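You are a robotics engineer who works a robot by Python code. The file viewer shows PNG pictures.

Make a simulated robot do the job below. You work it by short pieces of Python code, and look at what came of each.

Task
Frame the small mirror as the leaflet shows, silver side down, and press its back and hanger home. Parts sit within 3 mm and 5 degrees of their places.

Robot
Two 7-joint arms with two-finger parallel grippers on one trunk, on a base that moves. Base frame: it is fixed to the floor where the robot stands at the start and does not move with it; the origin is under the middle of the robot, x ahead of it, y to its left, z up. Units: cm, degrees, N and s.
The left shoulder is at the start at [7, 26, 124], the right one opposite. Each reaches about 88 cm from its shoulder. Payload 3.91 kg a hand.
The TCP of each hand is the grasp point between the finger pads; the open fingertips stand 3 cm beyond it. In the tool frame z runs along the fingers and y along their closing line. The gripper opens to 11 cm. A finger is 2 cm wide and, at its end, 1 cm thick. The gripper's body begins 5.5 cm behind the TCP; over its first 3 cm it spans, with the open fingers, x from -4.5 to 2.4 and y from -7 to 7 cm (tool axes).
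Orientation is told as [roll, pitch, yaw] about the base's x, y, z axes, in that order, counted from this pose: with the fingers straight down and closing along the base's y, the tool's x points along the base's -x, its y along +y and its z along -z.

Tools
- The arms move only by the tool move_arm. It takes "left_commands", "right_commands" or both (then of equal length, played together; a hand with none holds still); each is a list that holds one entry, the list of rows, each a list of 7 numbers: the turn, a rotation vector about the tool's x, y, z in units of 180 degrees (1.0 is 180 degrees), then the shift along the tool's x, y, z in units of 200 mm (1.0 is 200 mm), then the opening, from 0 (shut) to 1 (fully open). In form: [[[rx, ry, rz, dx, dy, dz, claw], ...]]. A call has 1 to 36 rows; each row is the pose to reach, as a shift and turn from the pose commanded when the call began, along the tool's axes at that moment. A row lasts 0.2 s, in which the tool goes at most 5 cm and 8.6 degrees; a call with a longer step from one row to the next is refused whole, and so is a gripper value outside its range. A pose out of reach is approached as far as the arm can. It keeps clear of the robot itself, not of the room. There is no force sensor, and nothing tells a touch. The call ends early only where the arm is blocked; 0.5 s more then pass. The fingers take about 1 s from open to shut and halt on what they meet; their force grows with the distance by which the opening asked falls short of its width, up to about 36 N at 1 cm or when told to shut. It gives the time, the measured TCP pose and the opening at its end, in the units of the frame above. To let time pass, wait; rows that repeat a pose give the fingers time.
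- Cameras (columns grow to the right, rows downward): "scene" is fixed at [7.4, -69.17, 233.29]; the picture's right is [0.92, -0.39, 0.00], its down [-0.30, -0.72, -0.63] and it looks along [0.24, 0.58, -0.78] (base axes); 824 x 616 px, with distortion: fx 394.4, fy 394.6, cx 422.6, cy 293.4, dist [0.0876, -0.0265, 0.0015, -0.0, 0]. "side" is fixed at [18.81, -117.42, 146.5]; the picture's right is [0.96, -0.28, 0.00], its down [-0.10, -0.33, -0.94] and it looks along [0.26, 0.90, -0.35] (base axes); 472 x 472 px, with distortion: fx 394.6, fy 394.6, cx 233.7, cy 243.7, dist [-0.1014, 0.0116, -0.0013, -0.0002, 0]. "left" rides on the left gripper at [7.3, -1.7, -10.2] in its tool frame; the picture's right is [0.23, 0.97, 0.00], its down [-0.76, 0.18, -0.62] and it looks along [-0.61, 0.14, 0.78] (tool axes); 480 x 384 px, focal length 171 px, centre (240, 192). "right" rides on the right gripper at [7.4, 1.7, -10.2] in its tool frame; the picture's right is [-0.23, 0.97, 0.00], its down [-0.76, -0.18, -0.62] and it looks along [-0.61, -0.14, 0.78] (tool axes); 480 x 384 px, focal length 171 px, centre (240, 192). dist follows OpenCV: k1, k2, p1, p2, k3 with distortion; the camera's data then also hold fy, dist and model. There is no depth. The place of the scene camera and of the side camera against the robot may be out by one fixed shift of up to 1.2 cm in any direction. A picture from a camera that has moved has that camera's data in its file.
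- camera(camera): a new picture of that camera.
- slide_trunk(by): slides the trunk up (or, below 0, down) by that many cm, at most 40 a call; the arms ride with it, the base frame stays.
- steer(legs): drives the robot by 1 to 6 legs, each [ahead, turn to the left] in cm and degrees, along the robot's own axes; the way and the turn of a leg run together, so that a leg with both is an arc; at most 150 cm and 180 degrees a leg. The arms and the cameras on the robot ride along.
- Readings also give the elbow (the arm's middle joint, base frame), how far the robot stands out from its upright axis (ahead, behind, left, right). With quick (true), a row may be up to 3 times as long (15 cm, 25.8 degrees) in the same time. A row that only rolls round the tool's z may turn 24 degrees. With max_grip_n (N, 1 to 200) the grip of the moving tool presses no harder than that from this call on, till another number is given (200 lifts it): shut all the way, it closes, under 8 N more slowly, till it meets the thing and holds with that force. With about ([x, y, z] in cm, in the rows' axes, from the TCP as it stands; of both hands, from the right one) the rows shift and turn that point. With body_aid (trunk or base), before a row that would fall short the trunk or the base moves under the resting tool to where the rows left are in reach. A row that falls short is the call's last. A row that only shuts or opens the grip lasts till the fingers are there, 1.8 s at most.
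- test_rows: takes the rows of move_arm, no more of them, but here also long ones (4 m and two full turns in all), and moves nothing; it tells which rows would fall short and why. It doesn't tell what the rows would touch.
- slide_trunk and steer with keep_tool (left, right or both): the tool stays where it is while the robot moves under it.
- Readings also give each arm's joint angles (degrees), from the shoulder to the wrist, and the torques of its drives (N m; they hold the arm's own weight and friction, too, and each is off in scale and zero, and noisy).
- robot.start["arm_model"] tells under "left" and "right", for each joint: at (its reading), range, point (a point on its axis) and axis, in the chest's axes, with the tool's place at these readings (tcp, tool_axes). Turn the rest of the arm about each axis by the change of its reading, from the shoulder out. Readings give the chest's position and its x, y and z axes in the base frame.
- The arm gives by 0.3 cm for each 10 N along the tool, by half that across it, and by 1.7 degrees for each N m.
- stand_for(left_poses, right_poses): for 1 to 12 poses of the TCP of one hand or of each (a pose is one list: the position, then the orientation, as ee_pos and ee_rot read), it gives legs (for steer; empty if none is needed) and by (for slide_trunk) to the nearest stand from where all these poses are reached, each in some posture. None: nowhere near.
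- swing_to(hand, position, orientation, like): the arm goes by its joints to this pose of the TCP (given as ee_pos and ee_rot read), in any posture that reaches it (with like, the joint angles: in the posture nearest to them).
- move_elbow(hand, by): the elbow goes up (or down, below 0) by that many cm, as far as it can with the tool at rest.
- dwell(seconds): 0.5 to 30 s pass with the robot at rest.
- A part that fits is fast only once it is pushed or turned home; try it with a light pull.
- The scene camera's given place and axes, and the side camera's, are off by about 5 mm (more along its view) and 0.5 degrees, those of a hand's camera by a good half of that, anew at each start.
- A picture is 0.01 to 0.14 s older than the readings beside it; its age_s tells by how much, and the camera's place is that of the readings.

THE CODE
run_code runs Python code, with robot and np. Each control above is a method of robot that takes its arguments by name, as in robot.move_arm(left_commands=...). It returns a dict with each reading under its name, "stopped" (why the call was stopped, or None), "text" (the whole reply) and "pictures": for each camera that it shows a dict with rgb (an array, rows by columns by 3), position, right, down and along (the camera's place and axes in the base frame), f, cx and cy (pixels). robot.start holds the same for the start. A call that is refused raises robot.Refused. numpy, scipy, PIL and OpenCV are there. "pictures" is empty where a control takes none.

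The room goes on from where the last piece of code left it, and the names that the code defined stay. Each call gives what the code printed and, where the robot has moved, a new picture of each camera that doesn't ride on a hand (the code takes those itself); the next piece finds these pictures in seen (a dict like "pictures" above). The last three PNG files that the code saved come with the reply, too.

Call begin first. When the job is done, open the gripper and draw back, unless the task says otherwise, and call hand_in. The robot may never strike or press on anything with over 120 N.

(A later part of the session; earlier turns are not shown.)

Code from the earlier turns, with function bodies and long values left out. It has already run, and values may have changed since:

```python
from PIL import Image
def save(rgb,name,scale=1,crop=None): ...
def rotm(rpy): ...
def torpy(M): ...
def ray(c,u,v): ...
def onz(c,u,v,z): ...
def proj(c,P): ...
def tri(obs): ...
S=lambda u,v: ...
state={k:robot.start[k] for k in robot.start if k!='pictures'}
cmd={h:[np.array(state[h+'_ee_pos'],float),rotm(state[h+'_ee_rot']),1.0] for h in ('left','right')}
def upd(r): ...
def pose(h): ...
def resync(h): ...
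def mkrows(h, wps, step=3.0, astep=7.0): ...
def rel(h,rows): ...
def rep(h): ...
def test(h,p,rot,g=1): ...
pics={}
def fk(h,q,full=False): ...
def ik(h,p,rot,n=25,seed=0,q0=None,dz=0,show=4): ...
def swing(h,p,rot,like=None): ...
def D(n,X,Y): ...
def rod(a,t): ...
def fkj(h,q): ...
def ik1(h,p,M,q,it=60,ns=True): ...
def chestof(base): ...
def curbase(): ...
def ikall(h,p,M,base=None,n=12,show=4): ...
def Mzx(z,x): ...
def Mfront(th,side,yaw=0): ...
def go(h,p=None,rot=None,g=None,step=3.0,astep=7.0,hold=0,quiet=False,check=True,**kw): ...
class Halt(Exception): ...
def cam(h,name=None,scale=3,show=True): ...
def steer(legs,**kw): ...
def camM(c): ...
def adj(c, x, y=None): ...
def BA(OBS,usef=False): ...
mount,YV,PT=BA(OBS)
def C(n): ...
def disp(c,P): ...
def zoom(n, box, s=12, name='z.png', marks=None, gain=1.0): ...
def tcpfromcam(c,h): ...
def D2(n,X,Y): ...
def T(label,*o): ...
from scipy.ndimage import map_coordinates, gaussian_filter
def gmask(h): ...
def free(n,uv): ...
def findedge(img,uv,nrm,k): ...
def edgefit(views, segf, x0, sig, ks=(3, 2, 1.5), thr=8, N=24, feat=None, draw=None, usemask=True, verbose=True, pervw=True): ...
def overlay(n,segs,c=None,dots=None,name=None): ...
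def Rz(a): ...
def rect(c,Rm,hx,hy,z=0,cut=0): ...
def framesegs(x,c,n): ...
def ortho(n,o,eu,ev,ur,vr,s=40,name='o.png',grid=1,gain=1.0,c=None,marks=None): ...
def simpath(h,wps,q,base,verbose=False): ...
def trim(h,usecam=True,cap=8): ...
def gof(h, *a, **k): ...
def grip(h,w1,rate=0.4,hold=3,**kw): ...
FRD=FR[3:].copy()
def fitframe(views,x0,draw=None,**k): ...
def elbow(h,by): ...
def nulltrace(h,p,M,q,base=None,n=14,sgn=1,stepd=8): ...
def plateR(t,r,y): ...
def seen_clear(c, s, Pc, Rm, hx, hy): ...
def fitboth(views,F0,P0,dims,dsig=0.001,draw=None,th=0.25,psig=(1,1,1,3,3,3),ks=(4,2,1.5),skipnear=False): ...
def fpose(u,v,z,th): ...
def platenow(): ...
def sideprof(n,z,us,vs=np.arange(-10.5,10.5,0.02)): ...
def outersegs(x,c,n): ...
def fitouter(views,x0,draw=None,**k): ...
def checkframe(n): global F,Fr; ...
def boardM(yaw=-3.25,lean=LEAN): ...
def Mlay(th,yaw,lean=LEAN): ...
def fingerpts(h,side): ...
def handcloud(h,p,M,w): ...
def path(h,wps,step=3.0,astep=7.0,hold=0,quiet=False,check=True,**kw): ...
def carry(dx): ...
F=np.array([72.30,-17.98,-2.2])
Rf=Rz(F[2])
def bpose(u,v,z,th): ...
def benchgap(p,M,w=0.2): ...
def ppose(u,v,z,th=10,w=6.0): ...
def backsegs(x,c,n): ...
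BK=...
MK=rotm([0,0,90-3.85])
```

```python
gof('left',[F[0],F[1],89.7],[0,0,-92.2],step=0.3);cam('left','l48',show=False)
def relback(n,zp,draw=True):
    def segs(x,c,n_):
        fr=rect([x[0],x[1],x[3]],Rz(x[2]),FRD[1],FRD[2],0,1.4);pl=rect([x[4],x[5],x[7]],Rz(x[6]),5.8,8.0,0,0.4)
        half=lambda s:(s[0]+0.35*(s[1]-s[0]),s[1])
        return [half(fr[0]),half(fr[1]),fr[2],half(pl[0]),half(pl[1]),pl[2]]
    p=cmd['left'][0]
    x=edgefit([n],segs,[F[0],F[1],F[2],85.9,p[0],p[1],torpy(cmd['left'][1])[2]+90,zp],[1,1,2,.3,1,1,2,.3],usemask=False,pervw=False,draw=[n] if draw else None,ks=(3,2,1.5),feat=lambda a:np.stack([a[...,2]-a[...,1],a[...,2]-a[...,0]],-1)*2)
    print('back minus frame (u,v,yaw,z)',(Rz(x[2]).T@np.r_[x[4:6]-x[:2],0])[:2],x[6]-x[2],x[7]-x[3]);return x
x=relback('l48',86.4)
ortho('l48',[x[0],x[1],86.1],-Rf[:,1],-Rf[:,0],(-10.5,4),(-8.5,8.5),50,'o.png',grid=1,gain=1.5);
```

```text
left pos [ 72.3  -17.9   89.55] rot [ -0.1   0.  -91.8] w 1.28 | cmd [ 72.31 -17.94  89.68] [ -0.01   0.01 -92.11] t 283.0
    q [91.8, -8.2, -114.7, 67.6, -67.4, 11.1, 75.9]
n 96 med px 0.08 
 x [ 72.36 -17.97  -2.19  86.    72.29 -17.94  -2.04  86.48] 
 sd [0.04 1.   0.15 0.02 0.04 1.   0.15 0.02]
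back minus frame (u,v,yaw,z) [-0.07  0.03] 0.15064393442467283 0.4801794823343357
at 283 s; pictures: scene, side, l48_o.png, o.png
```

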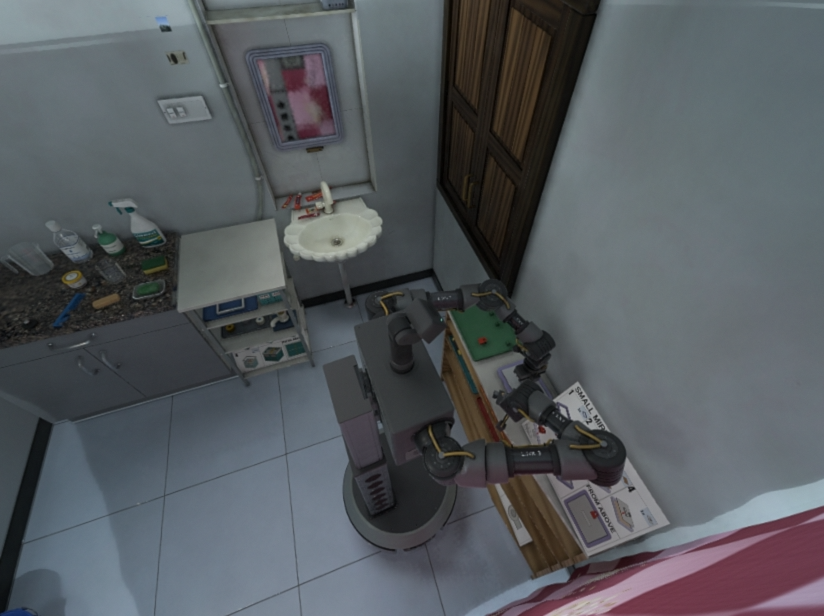

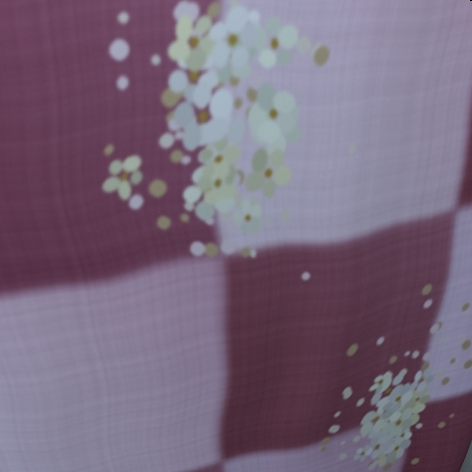

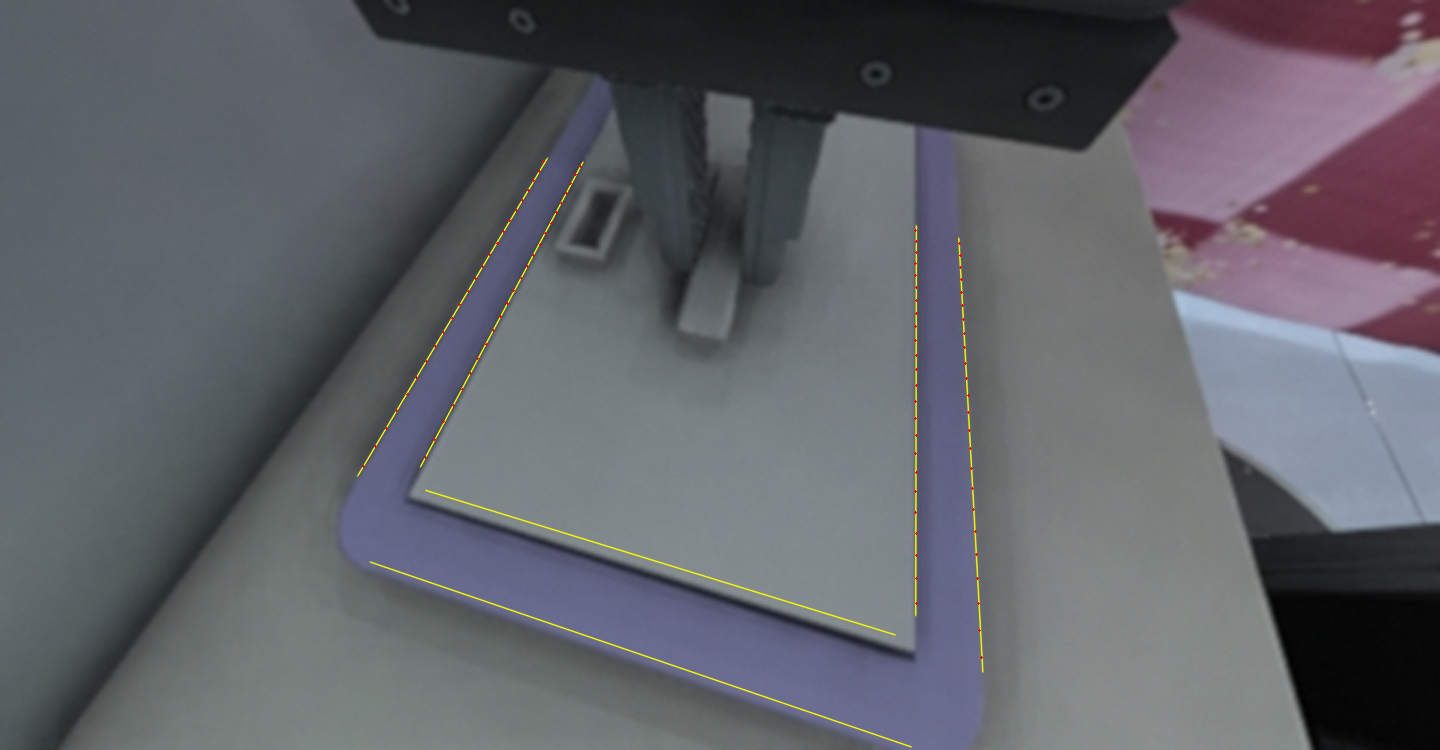

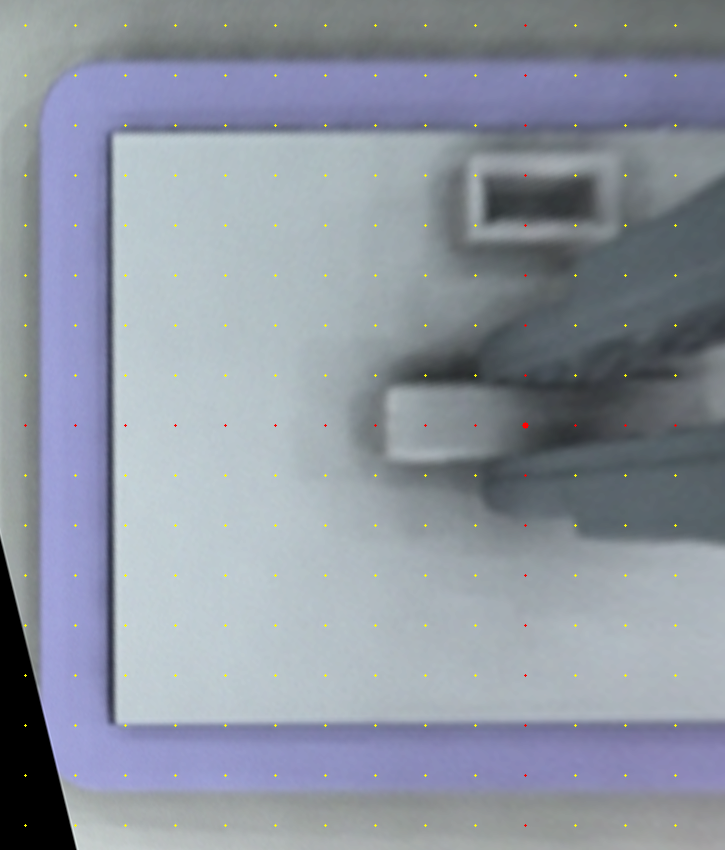

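```python
def relback(n,zp,draw=True,x0=None):
    def segs(x,c,n_):
        fr=rect([x[0],x[1],x[3]],Rz(x[2]),FRD[1],FRD[2],0,1.4);pl=rect([x[4],x[5],x[7]],Rz(x[6]),5.8,8.0,0,0.4)
        half=lambda s:(s[0]+0.35*(s[1]-s[0]),s[1])
        return [half(fr[0]),half(fr[1]),(fr[2][0]+0.15*(fr[2][1]-fr[2][0]),fr[2][1]),half(pl[0]),half(pl[1]),pl[2]]
    p=cmd['left'][0]
    x=edgefit([n],segs,[F[0],F[1]+0.1,F[2],85.98,p[0],p[1]+0.2,torpy(cmd['left'][1])[2]+90,zp],[1,1,2,.3,1,1,2,.3],usemask=False,pervw=False,draw=[n] if draw else None,ks=(7,3,2),feat=lambda a:np.stack([a[...,2]-a[...,1],a[...,2]-a[...,0]],-1)*2)
    print('back minus frame (u,v,yaw,z)',(Rz(x[2]).T@np.r_[x[4:6]-x[:2],0])[:2],x[6]-x[2],x[7]-x[3]);return x
x=relback('l48',86.45,draw=False)
d=np.r_[x[:2]-x[4:6],0];yw=torpy(cmd['left'][1])[2]-(x[6]-x[2])*0.7
go('left',cmd['left'][0]+d+[0,0,-0.1],[0,0,yw],step=0.1,hold=2);cam('left','l49',show=False)
x=relback('l49',86.35)
ortho('l49',[x[0],x[1],86.1],-Rf[:,1],-Rf[:,0],(-10.5,4),(-8.5,8.5),50,'o.png',grid=1,gain=1.5);
```

```text
n 144 med px 0.11 
 x [ 72.37 -17.83  -2.2   85.99  72.3  -17.65  -2.11  86.48] 
 sd [0.01 0.01 0.09 0.02 0.01 0.01 0.09 0.02]
back minus frame (u,v,yaw,z) [-0.07  0.18] 0.08979447218297354 0.48881955814360367
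left pos [ 72.41 -18.03  89.65] rot [ -0.3  -0.1 -91.9] w 1.28 | cmd [ 72.37 -18.13  89.58] [  0.     0.   -92.17] t 284.0
    q [91.7, -8.6, -114.8, 66.9, -67.4, 11.3, 75.6]
n 144 med px 0.12 
 x [ 72.39 -17.85  -2.18  86.01  72.37 -17.66  -2.16  86.46] 
 sd [0.01 0.01 0.09 0.02 0.01 0.01 0.1  0.02]
back minus frame (u,v,yaw,z) [-0.03  0.19] 0.02396838382355515 0.4533621006330577
at 284 s; pictures: scene, side, l49_o.png, o.png
```

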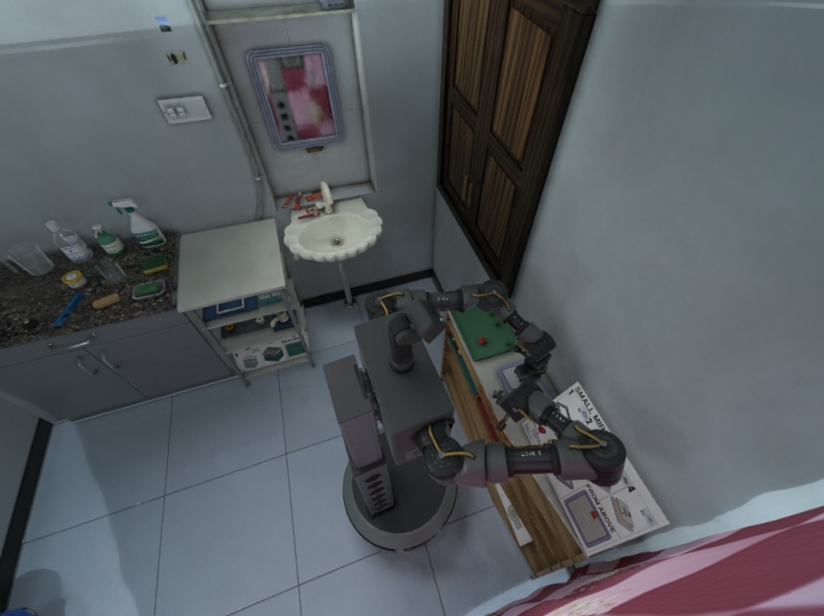

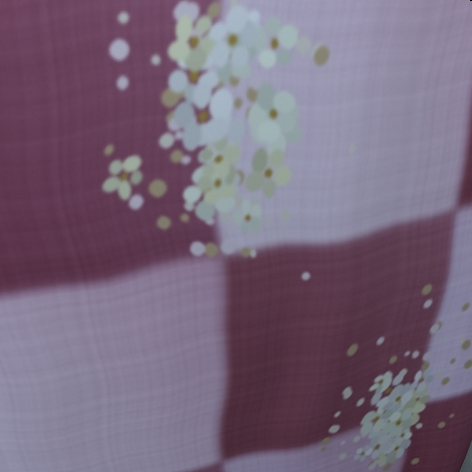

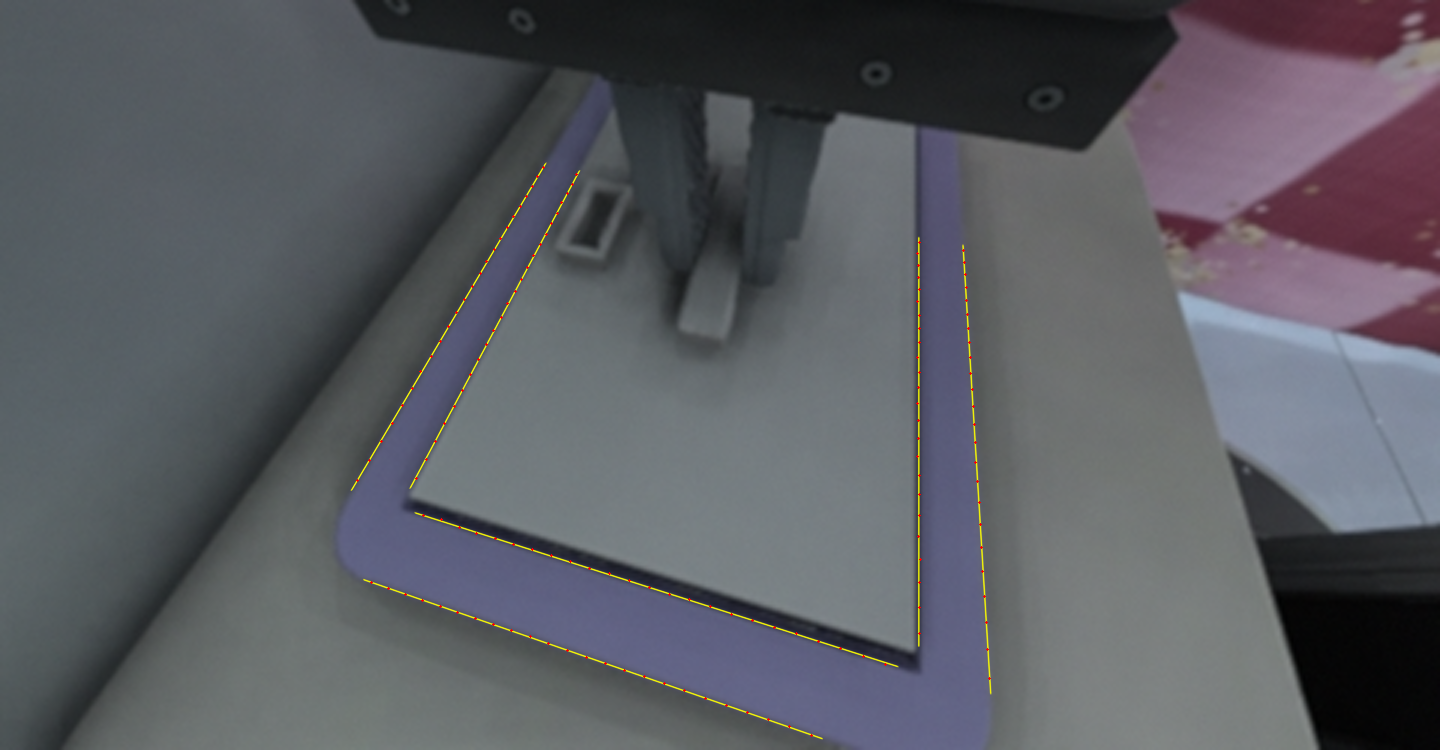

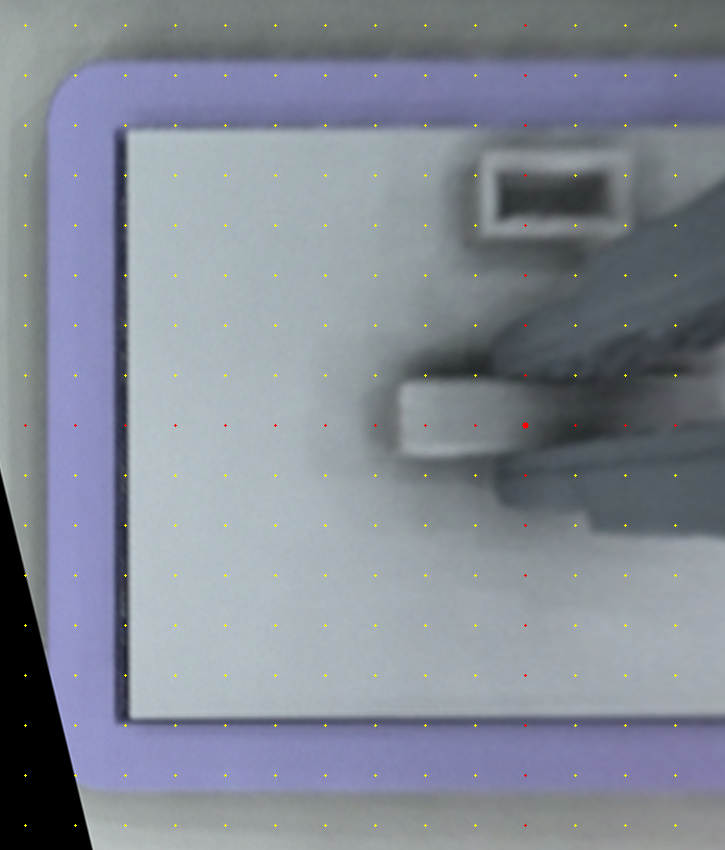

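```python
def probe(h,z,hold=2,step=0.1):
    p=cmd[h][0].copy();p[2]=z;go(h,p,step=step,hold=hold,quiet=True,check=False)
    pc,Mc=tcpfromcam(robot.camera(camera=h)['pictures'][h],h[0]);pm,Mm=pose(h)
    print('cmd z %.2f'%z,'| read',pm,'cam z %.2f'%pc[2],'lag %.2f'%((pm[2]+pc[2])/2-z),'| rot',torpy(Mm),'| tq',state[h+'_joint torques'],'w',state[h+'_grip_width'])
for z in (89.3,89.1,88.9,88.75,88.6): probe('left',z)
cam('left','l50');cam('right','r56');
```

```text
cmd z 89.30 | read [ 72.35 -18.06  89.32] cam z 89.40 lag 0.06 | rot [ -0.3  -0.2 -91.9] | tq [23.96, -1.41, 4.8, -1.47, 0.05, 0.13, 0.18] w 1.28
cmd z 89.10 | read [ 72.32 -18.13  88.99] cam z 89.08 lag -0.07 | rot [ -0.1   0.2 -91.9] | tq [24.55, -1.55, 4.6, -1.71, -0.05, 0.08, 0.22] w 1.28
cmd z 88.90 | read [ 72.42 -18.06  88.98] cam z 89.15 lag 0.16 | rot [ -0.1   0.1 -92. ] | tq [23.44, -0.68, 4.2, -1.21, 0.02, -0.08, 0.28] w 1.28
cmd z 88.75 | read [ 72.4  -18.06  88.98] cam z 89.15 lag 0.31 | rot [ -0.1   0.1 -91.9] | tq [21.42, -0.92, 3.68, -0.56, -0.2, 0.15, 0.31] w 1.28
cmd z 88.60 | read [ 72.4  -18.06  88.97] cam z 89.15 lag 0.46 | rot [ -0.1   0.1 -91.9] | tq [20.84, -1.67, 3.29, -1.34, 0.03, -0.16, 0.25] w 1.28
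at 289 s; pictures: scene, side, l50.png, r56.png
```

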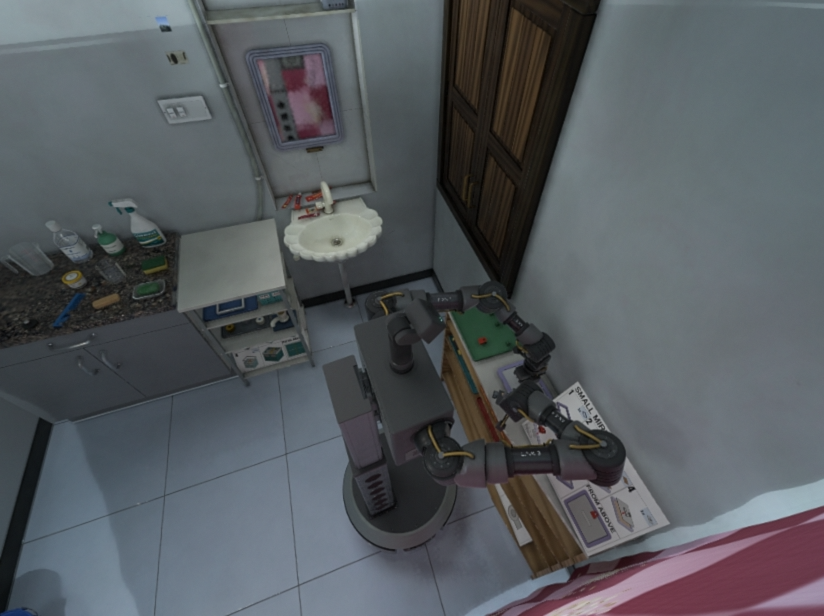

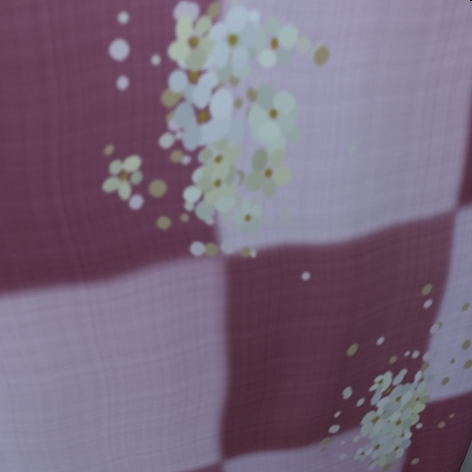

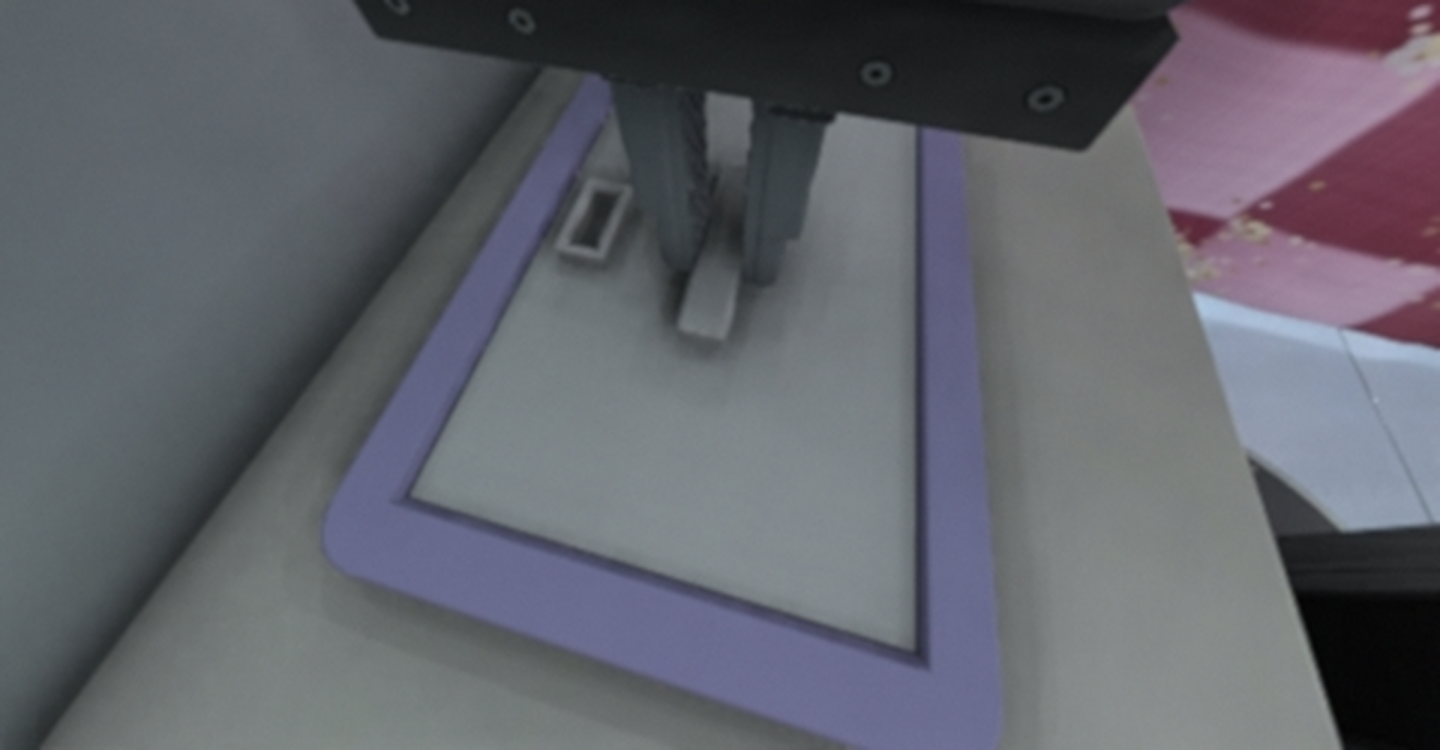

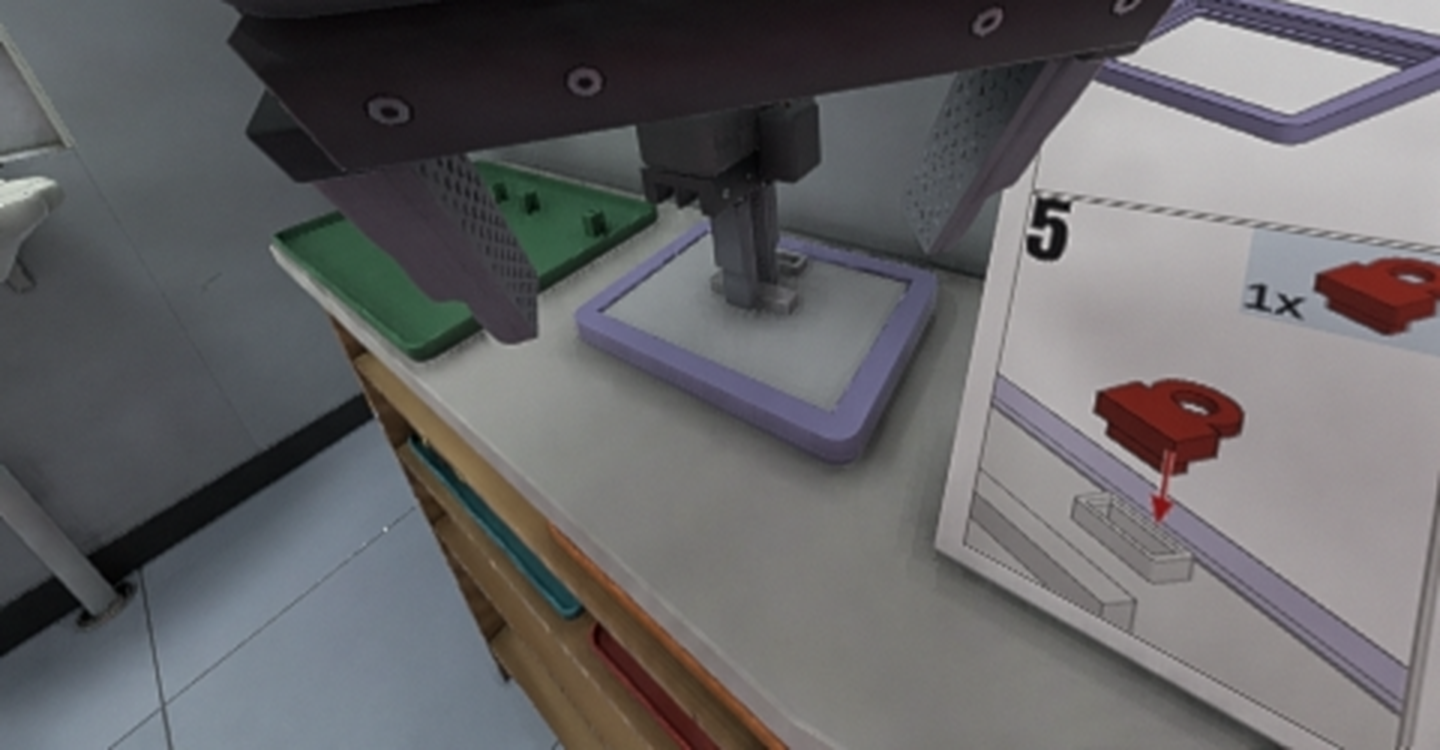

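```python
z0=pose('left')[0][2]
for z in (88.45,88.3,88.15,88.0,87.85):
    probe('left',z)
    if pose('left')[0][2]<z0-0.2: print('gave');break
cam('left','l51');cam('right','r57');
```

```text
cmd z 88.45 | read [ 72.4  -18.06  88.97] cam z 89.15 lag 0.61 | rot [ -0.1   0.1 -91.9] | tq [18.94, -1.48, 2.76, -0.54, 0.24, -0.21, 0.33] w 1.28
cmd z 88.30 | read [ 72.4  -18.07  88.97] cam z 89.15 lag 0.76 | rot [ -0.1   0.1 -91.9] | tq [17.84, -1.31, 2.26, -0.77, 0.31, -0.17, 0.28] w 1.28
cmd z 88.15 | read [ 72.4  -18.07  88.97] cam z 89.15 lag 0.91 | rot [ -0.1   0.1 -91.9] | tq [15.78, -1.82, 1.33, -0.44, 0.38, -0.23, 0.32] w 1.28
cmd z 88.00 | read [ 72.4  -18.07  88.97] cam z 88.86 lag 0.92 | rot [  0.    0.1 -91.9] | tq [14.6, -1.8, 0.86, -0.41, 0.51, -0.23, 0.29] w 1.28
cmd z 87.85 | read [ 72.4  -18.07  88.97] cam z 88.85 lag 1.06 | rot [  0.1   0.1 -92. ] | tq [12.94, -1.54, 0.47, 0.05, 0.62, -0.22, 0.27] w 1.28
at 293 s; pictures: scene, side, l51.png, r57.png
```

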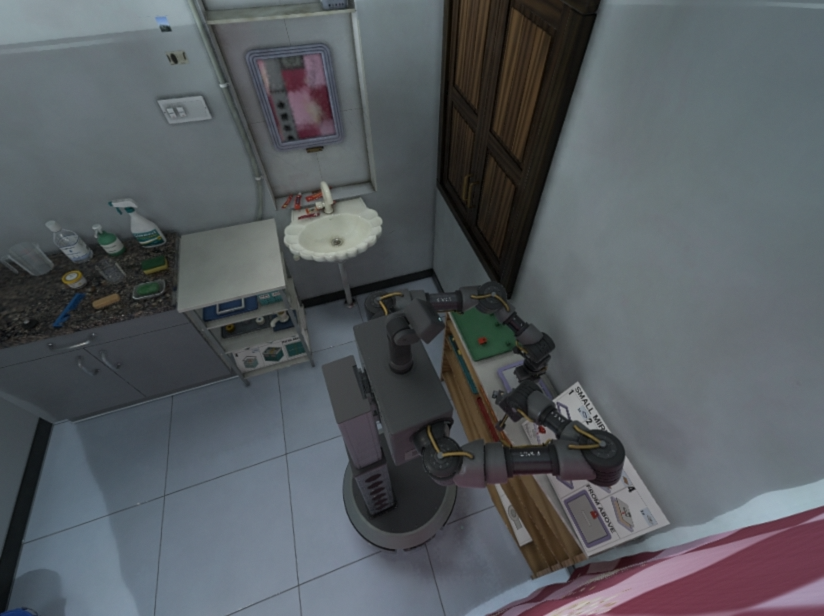

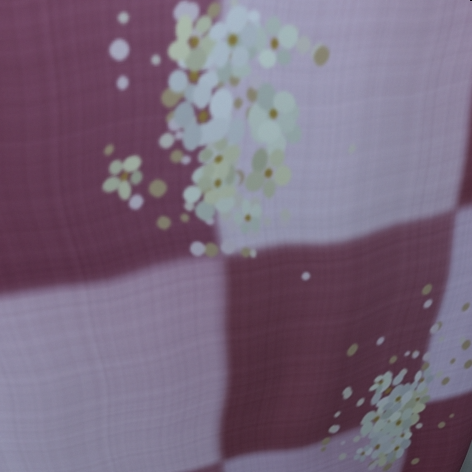

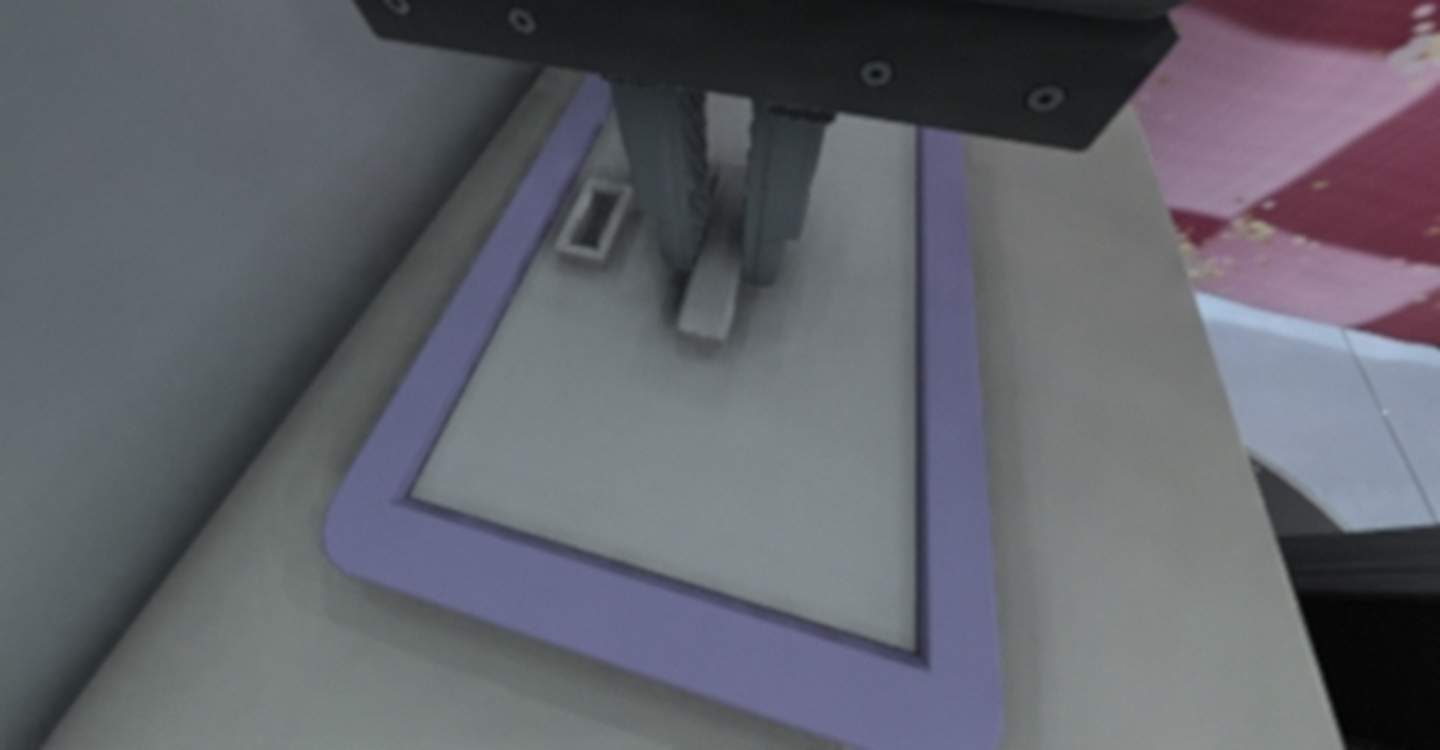

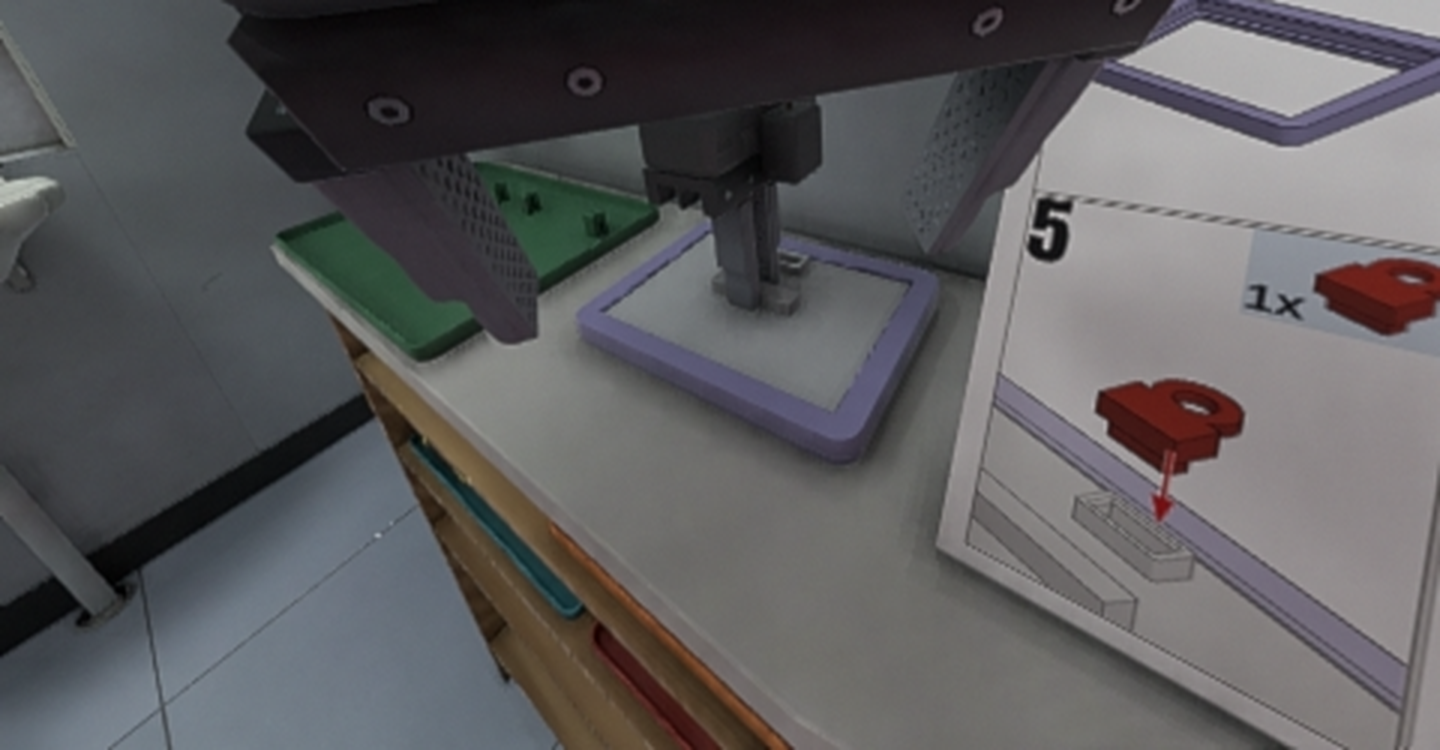

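```python
probe('left',89.0,step=0.3);cam('left','l52',show=False);cam('right','r58',show=False)
probe('left',89.45);cam('left','l53');cam('right','r59',show=False)
Image.fromarray(np.vstack([zoom(n,(540,180,990,480),7,None,None,1.4) for n in ('r58','r59')])).save('z.png')
```

```text
cmd z 89.00 | read [ 72.43 -18.1   88.97] cam z 88.86 lag -0.08 | rot [  0.    0.1 -92. ] | tq [23.36, -0.29, 4.53, -1.76, 0.03, 0.19, 0.14] w 1.28
cmd z 89.45 | read [ 72.46 -18.09  89.3 ] cam z 89.32 lag -0.14 | rot [ -0.1   0.2 -91.9] | tq [24.79, -0.92, 4.8, -1.96, -0.07, -0.06, 0.23] w 1.28
at 296 s; pictures: scene, side, l53.png, z.png
```

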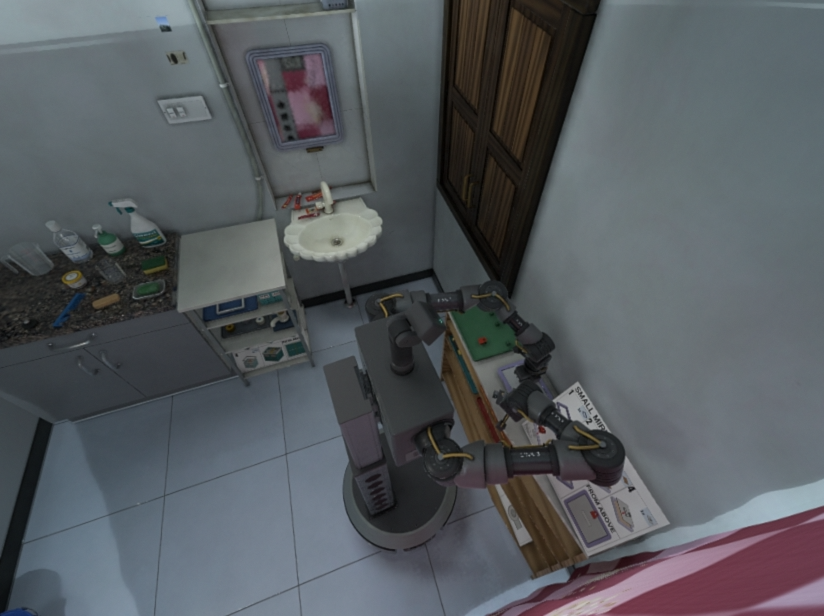

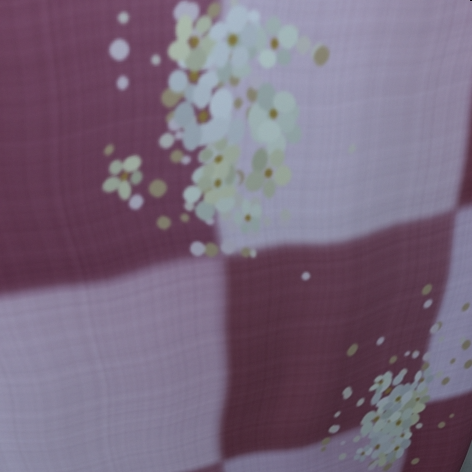

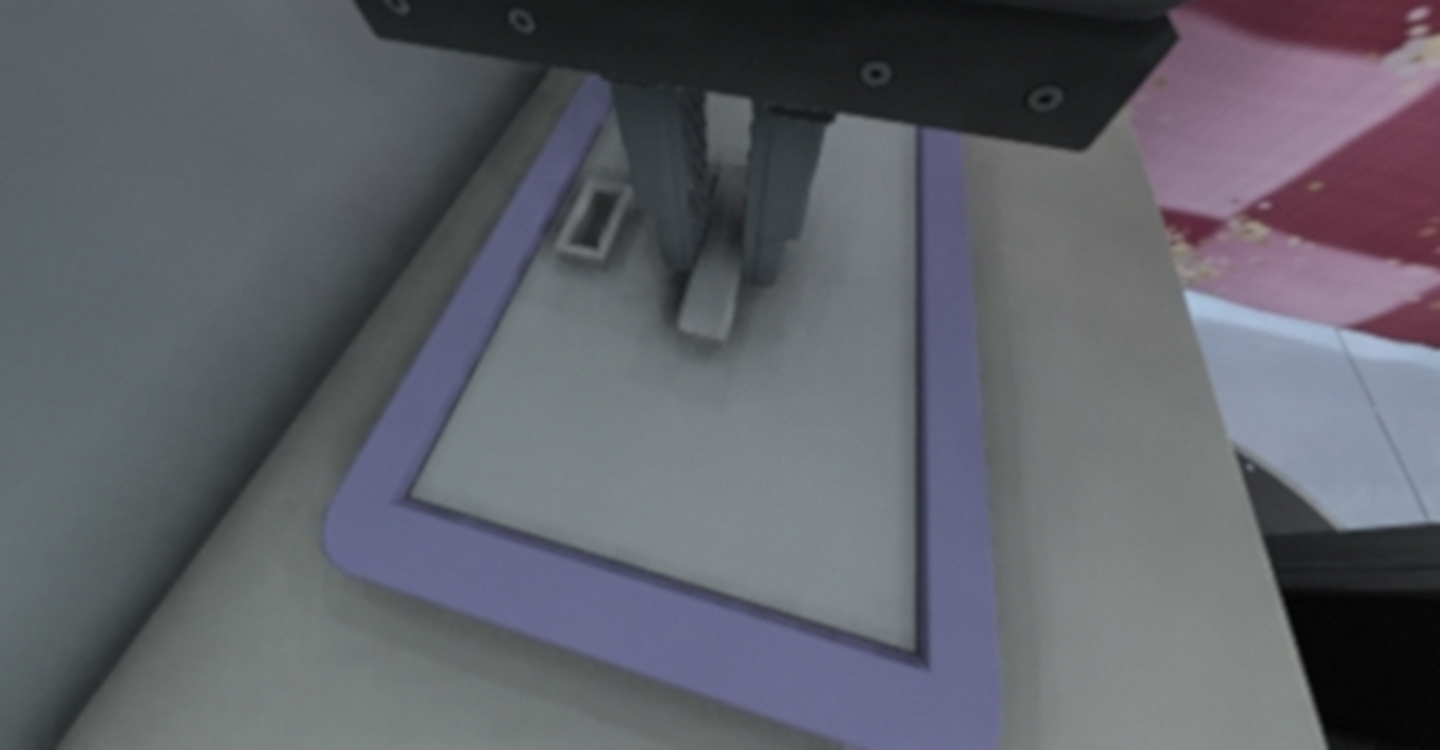

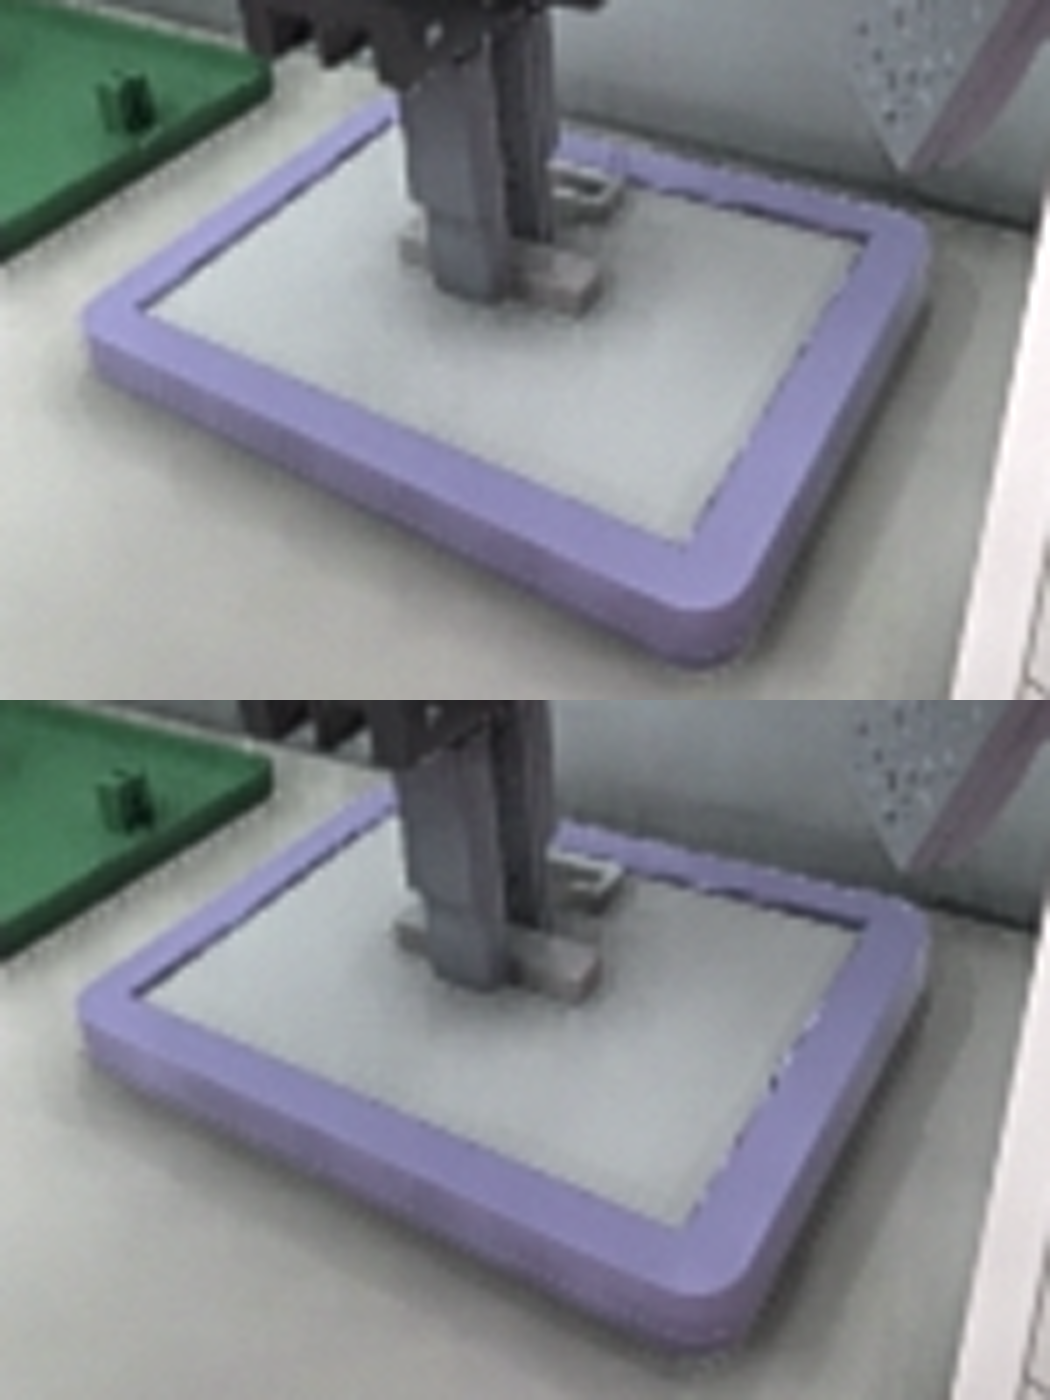

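```python
probe('left',89.0)
def wallprof(n,z,Fx,side='far',rng=(3,8.5),span=np.arange(-5,5,.25)):
    c=adj(pics[n],mount[n[0]]);img=pics[n]['rgb'].astype(float);R_=Rz(Fx[2]);a,b=(R_[:,0],R_[:,1]) if side=='far' else (R_[:,1],R_[:,0])
    us=np.arange(rng[0],rng[1],0.1);out=[]
    for v in span:
        P=np.array([Fx[0],Fx[1],z])+np.outer(us,a)+v*b;uv=proj(c,P)-.5
        out.append(np.stack([map_coordinates(img[...,k],[uv[:,1],uv[:,0]],order=1) for k in range(3)],1))
    d=(np.array([Fx[0],Fx[1],z])+a*(5.85 if side=='far' else 8.04)-c['position']);print(n,'slope',round(d@a/-d[2],2))
    return us,np.mean(out,0)
ims=[]
for n,z in (('l29',85.98),('l38',85.98),('r53',85.87),('r54',85.87),('r58',85.87)):
    us,pr=wallprof(n,z,F);ims.append(ortho(n,[F[0],F[1],z],-Rf[:,1],-Rf[:,0],(-10,10),(-8.5,-2),40,None,grid=1,gain=1.6))
Image.fromarray(np.vstack(ims)).save('o.png')
zoom('r55',(570,210,950,450),10,'z.png',None,1.5);
```

```text
cmd z 89.00 | read [ 72.32 -18.19  89.07] cam z 88.97 lag 0.02 | rot [ -0.1   0.2 -91.9] | tq [25.21, -0.6, 5.04, -1.87, -0.12, 0.0, 0.27] w 1.28
l29 slope 5.23
l38 slope 3.02
r53 slope 0.64
r54 slope 0.64
r58 slope 1.44
at 298 s; pictures: scene, side, o.png, z.png
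```

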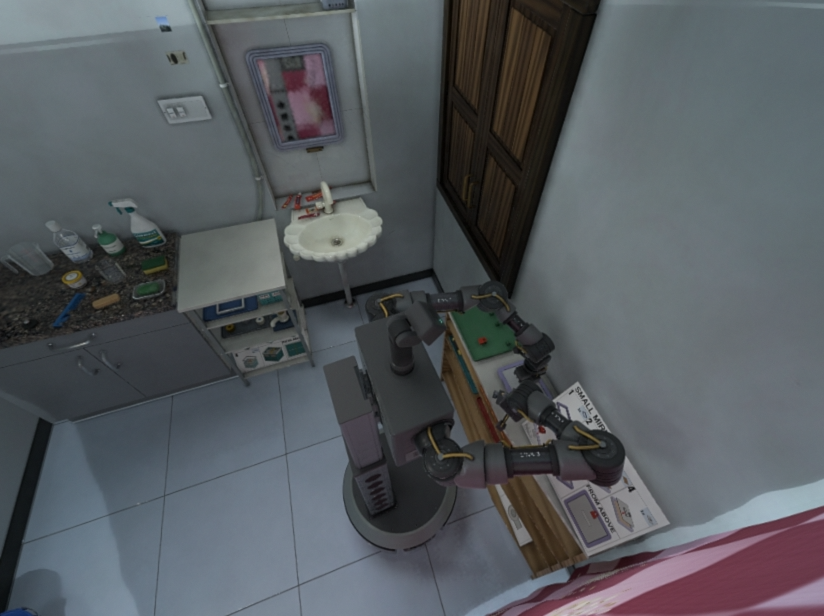

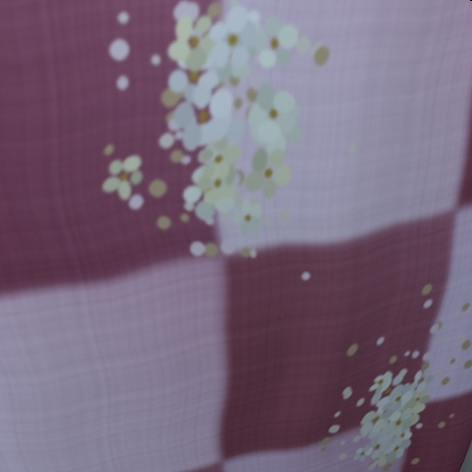

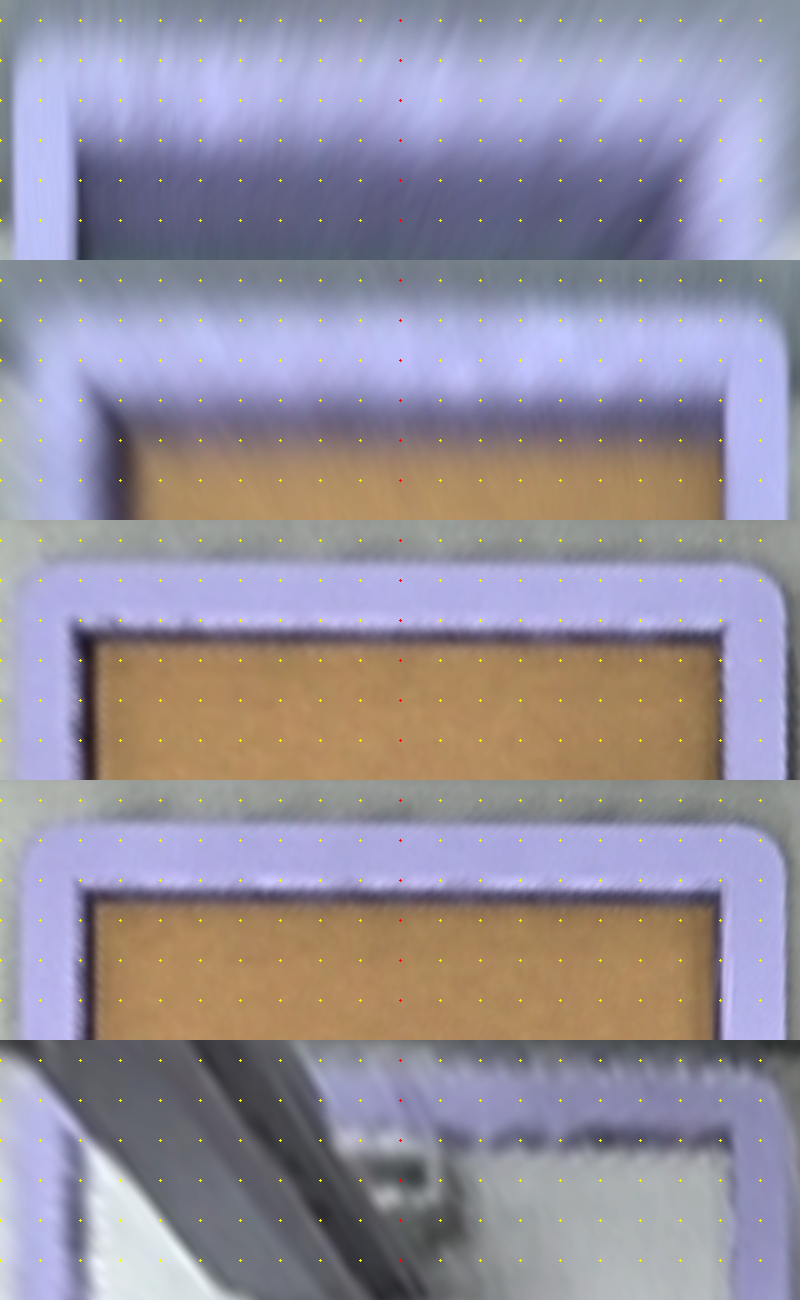

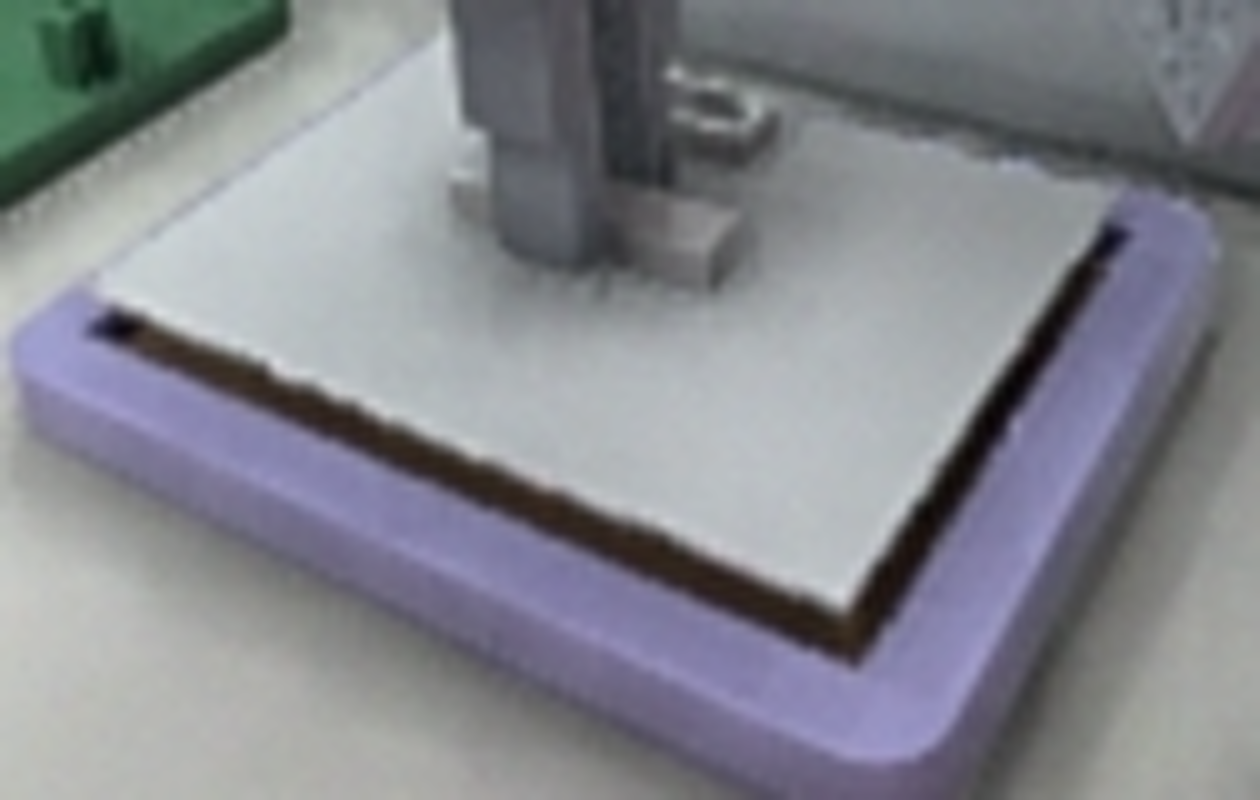

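```python
grip('left',3.4,rate=0.5)
gof('left',cmd['left'][0]+[0,0,4],step=0.8)
gof('right',[60.8,-33,112],[0,-8,58])
gof('left',[75.5,-21,93],[0,0,-92],step=1.5);cam('left','l54')
gof('left',[77,-18,93],[0,-8,-40],step=1.5);cam('left','l55',show=False)
gof('left',[77,-18,94],[0,-12,-5],step=1.5);cam('left','l56');
```

```text
left pos [ 72.32 -18.2   89.09] rot [ -0.1   0.2 -91.9] w 3.42 | cmd [ 72.37 -18.13  89.  ] [  0.     0.   -92.17] t 300.1
left pos [ 72.42 -18.05  93.11] rot [ -0.1   0.1 -91.9] w 3.42 | cmd [ 72.38 -18.13  93.01] [ -0.01   0.04 -92.11] t 301.5
    q [97.2, -7.9, -113.9, 70.7, -68.7, 14.7, 78.1]
right pos [ 60.64 -32.97 111.9 ] rot [ 0.2 -8.3 57.9] w 10.99 | cmd [ 60.76 -32.99 111.96] [ 0.06 -8.09 57.98] t 303.0
    q [123.9, 31.6, -104.9, 127.7, -68.0, 19.7, 130.1]
left pos [ 75.44 -21.09  92.99] rot [  0.    0.1 -91.9] w 3.42 | cmd [ 75.49 -21.02  92.99] [  0.01   0.03 -91.99] t 304.1
    q [95.9, -16.1, -118.4, 53.2, -68.5, 22.1, 70.3]
left pos [ 76.91 -17.92  93.13] rot [  0.2  -8.  -39.8] w 3.42 | cmd [ 76.98 -17.99  93.03] [  0.04  -8.   -39.97] t 306.1
    q [90.9, -4.0, -102.4, 64.1, -72.2, 2.2, 119.3]
left pos [ 77.01 -17.97  94.01] rot [  0.1 -12.1  -5.2] w 3.42 | cmd [ 77. -18.  94.] [  0.02 -12.01  -5.05] t 307.9
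    q [92.5, -5.1, -101.9, 68.0, -75.3, -4.5, 158.4]
at 308 s; pictures: scene, side, l54.png, l56.png
```

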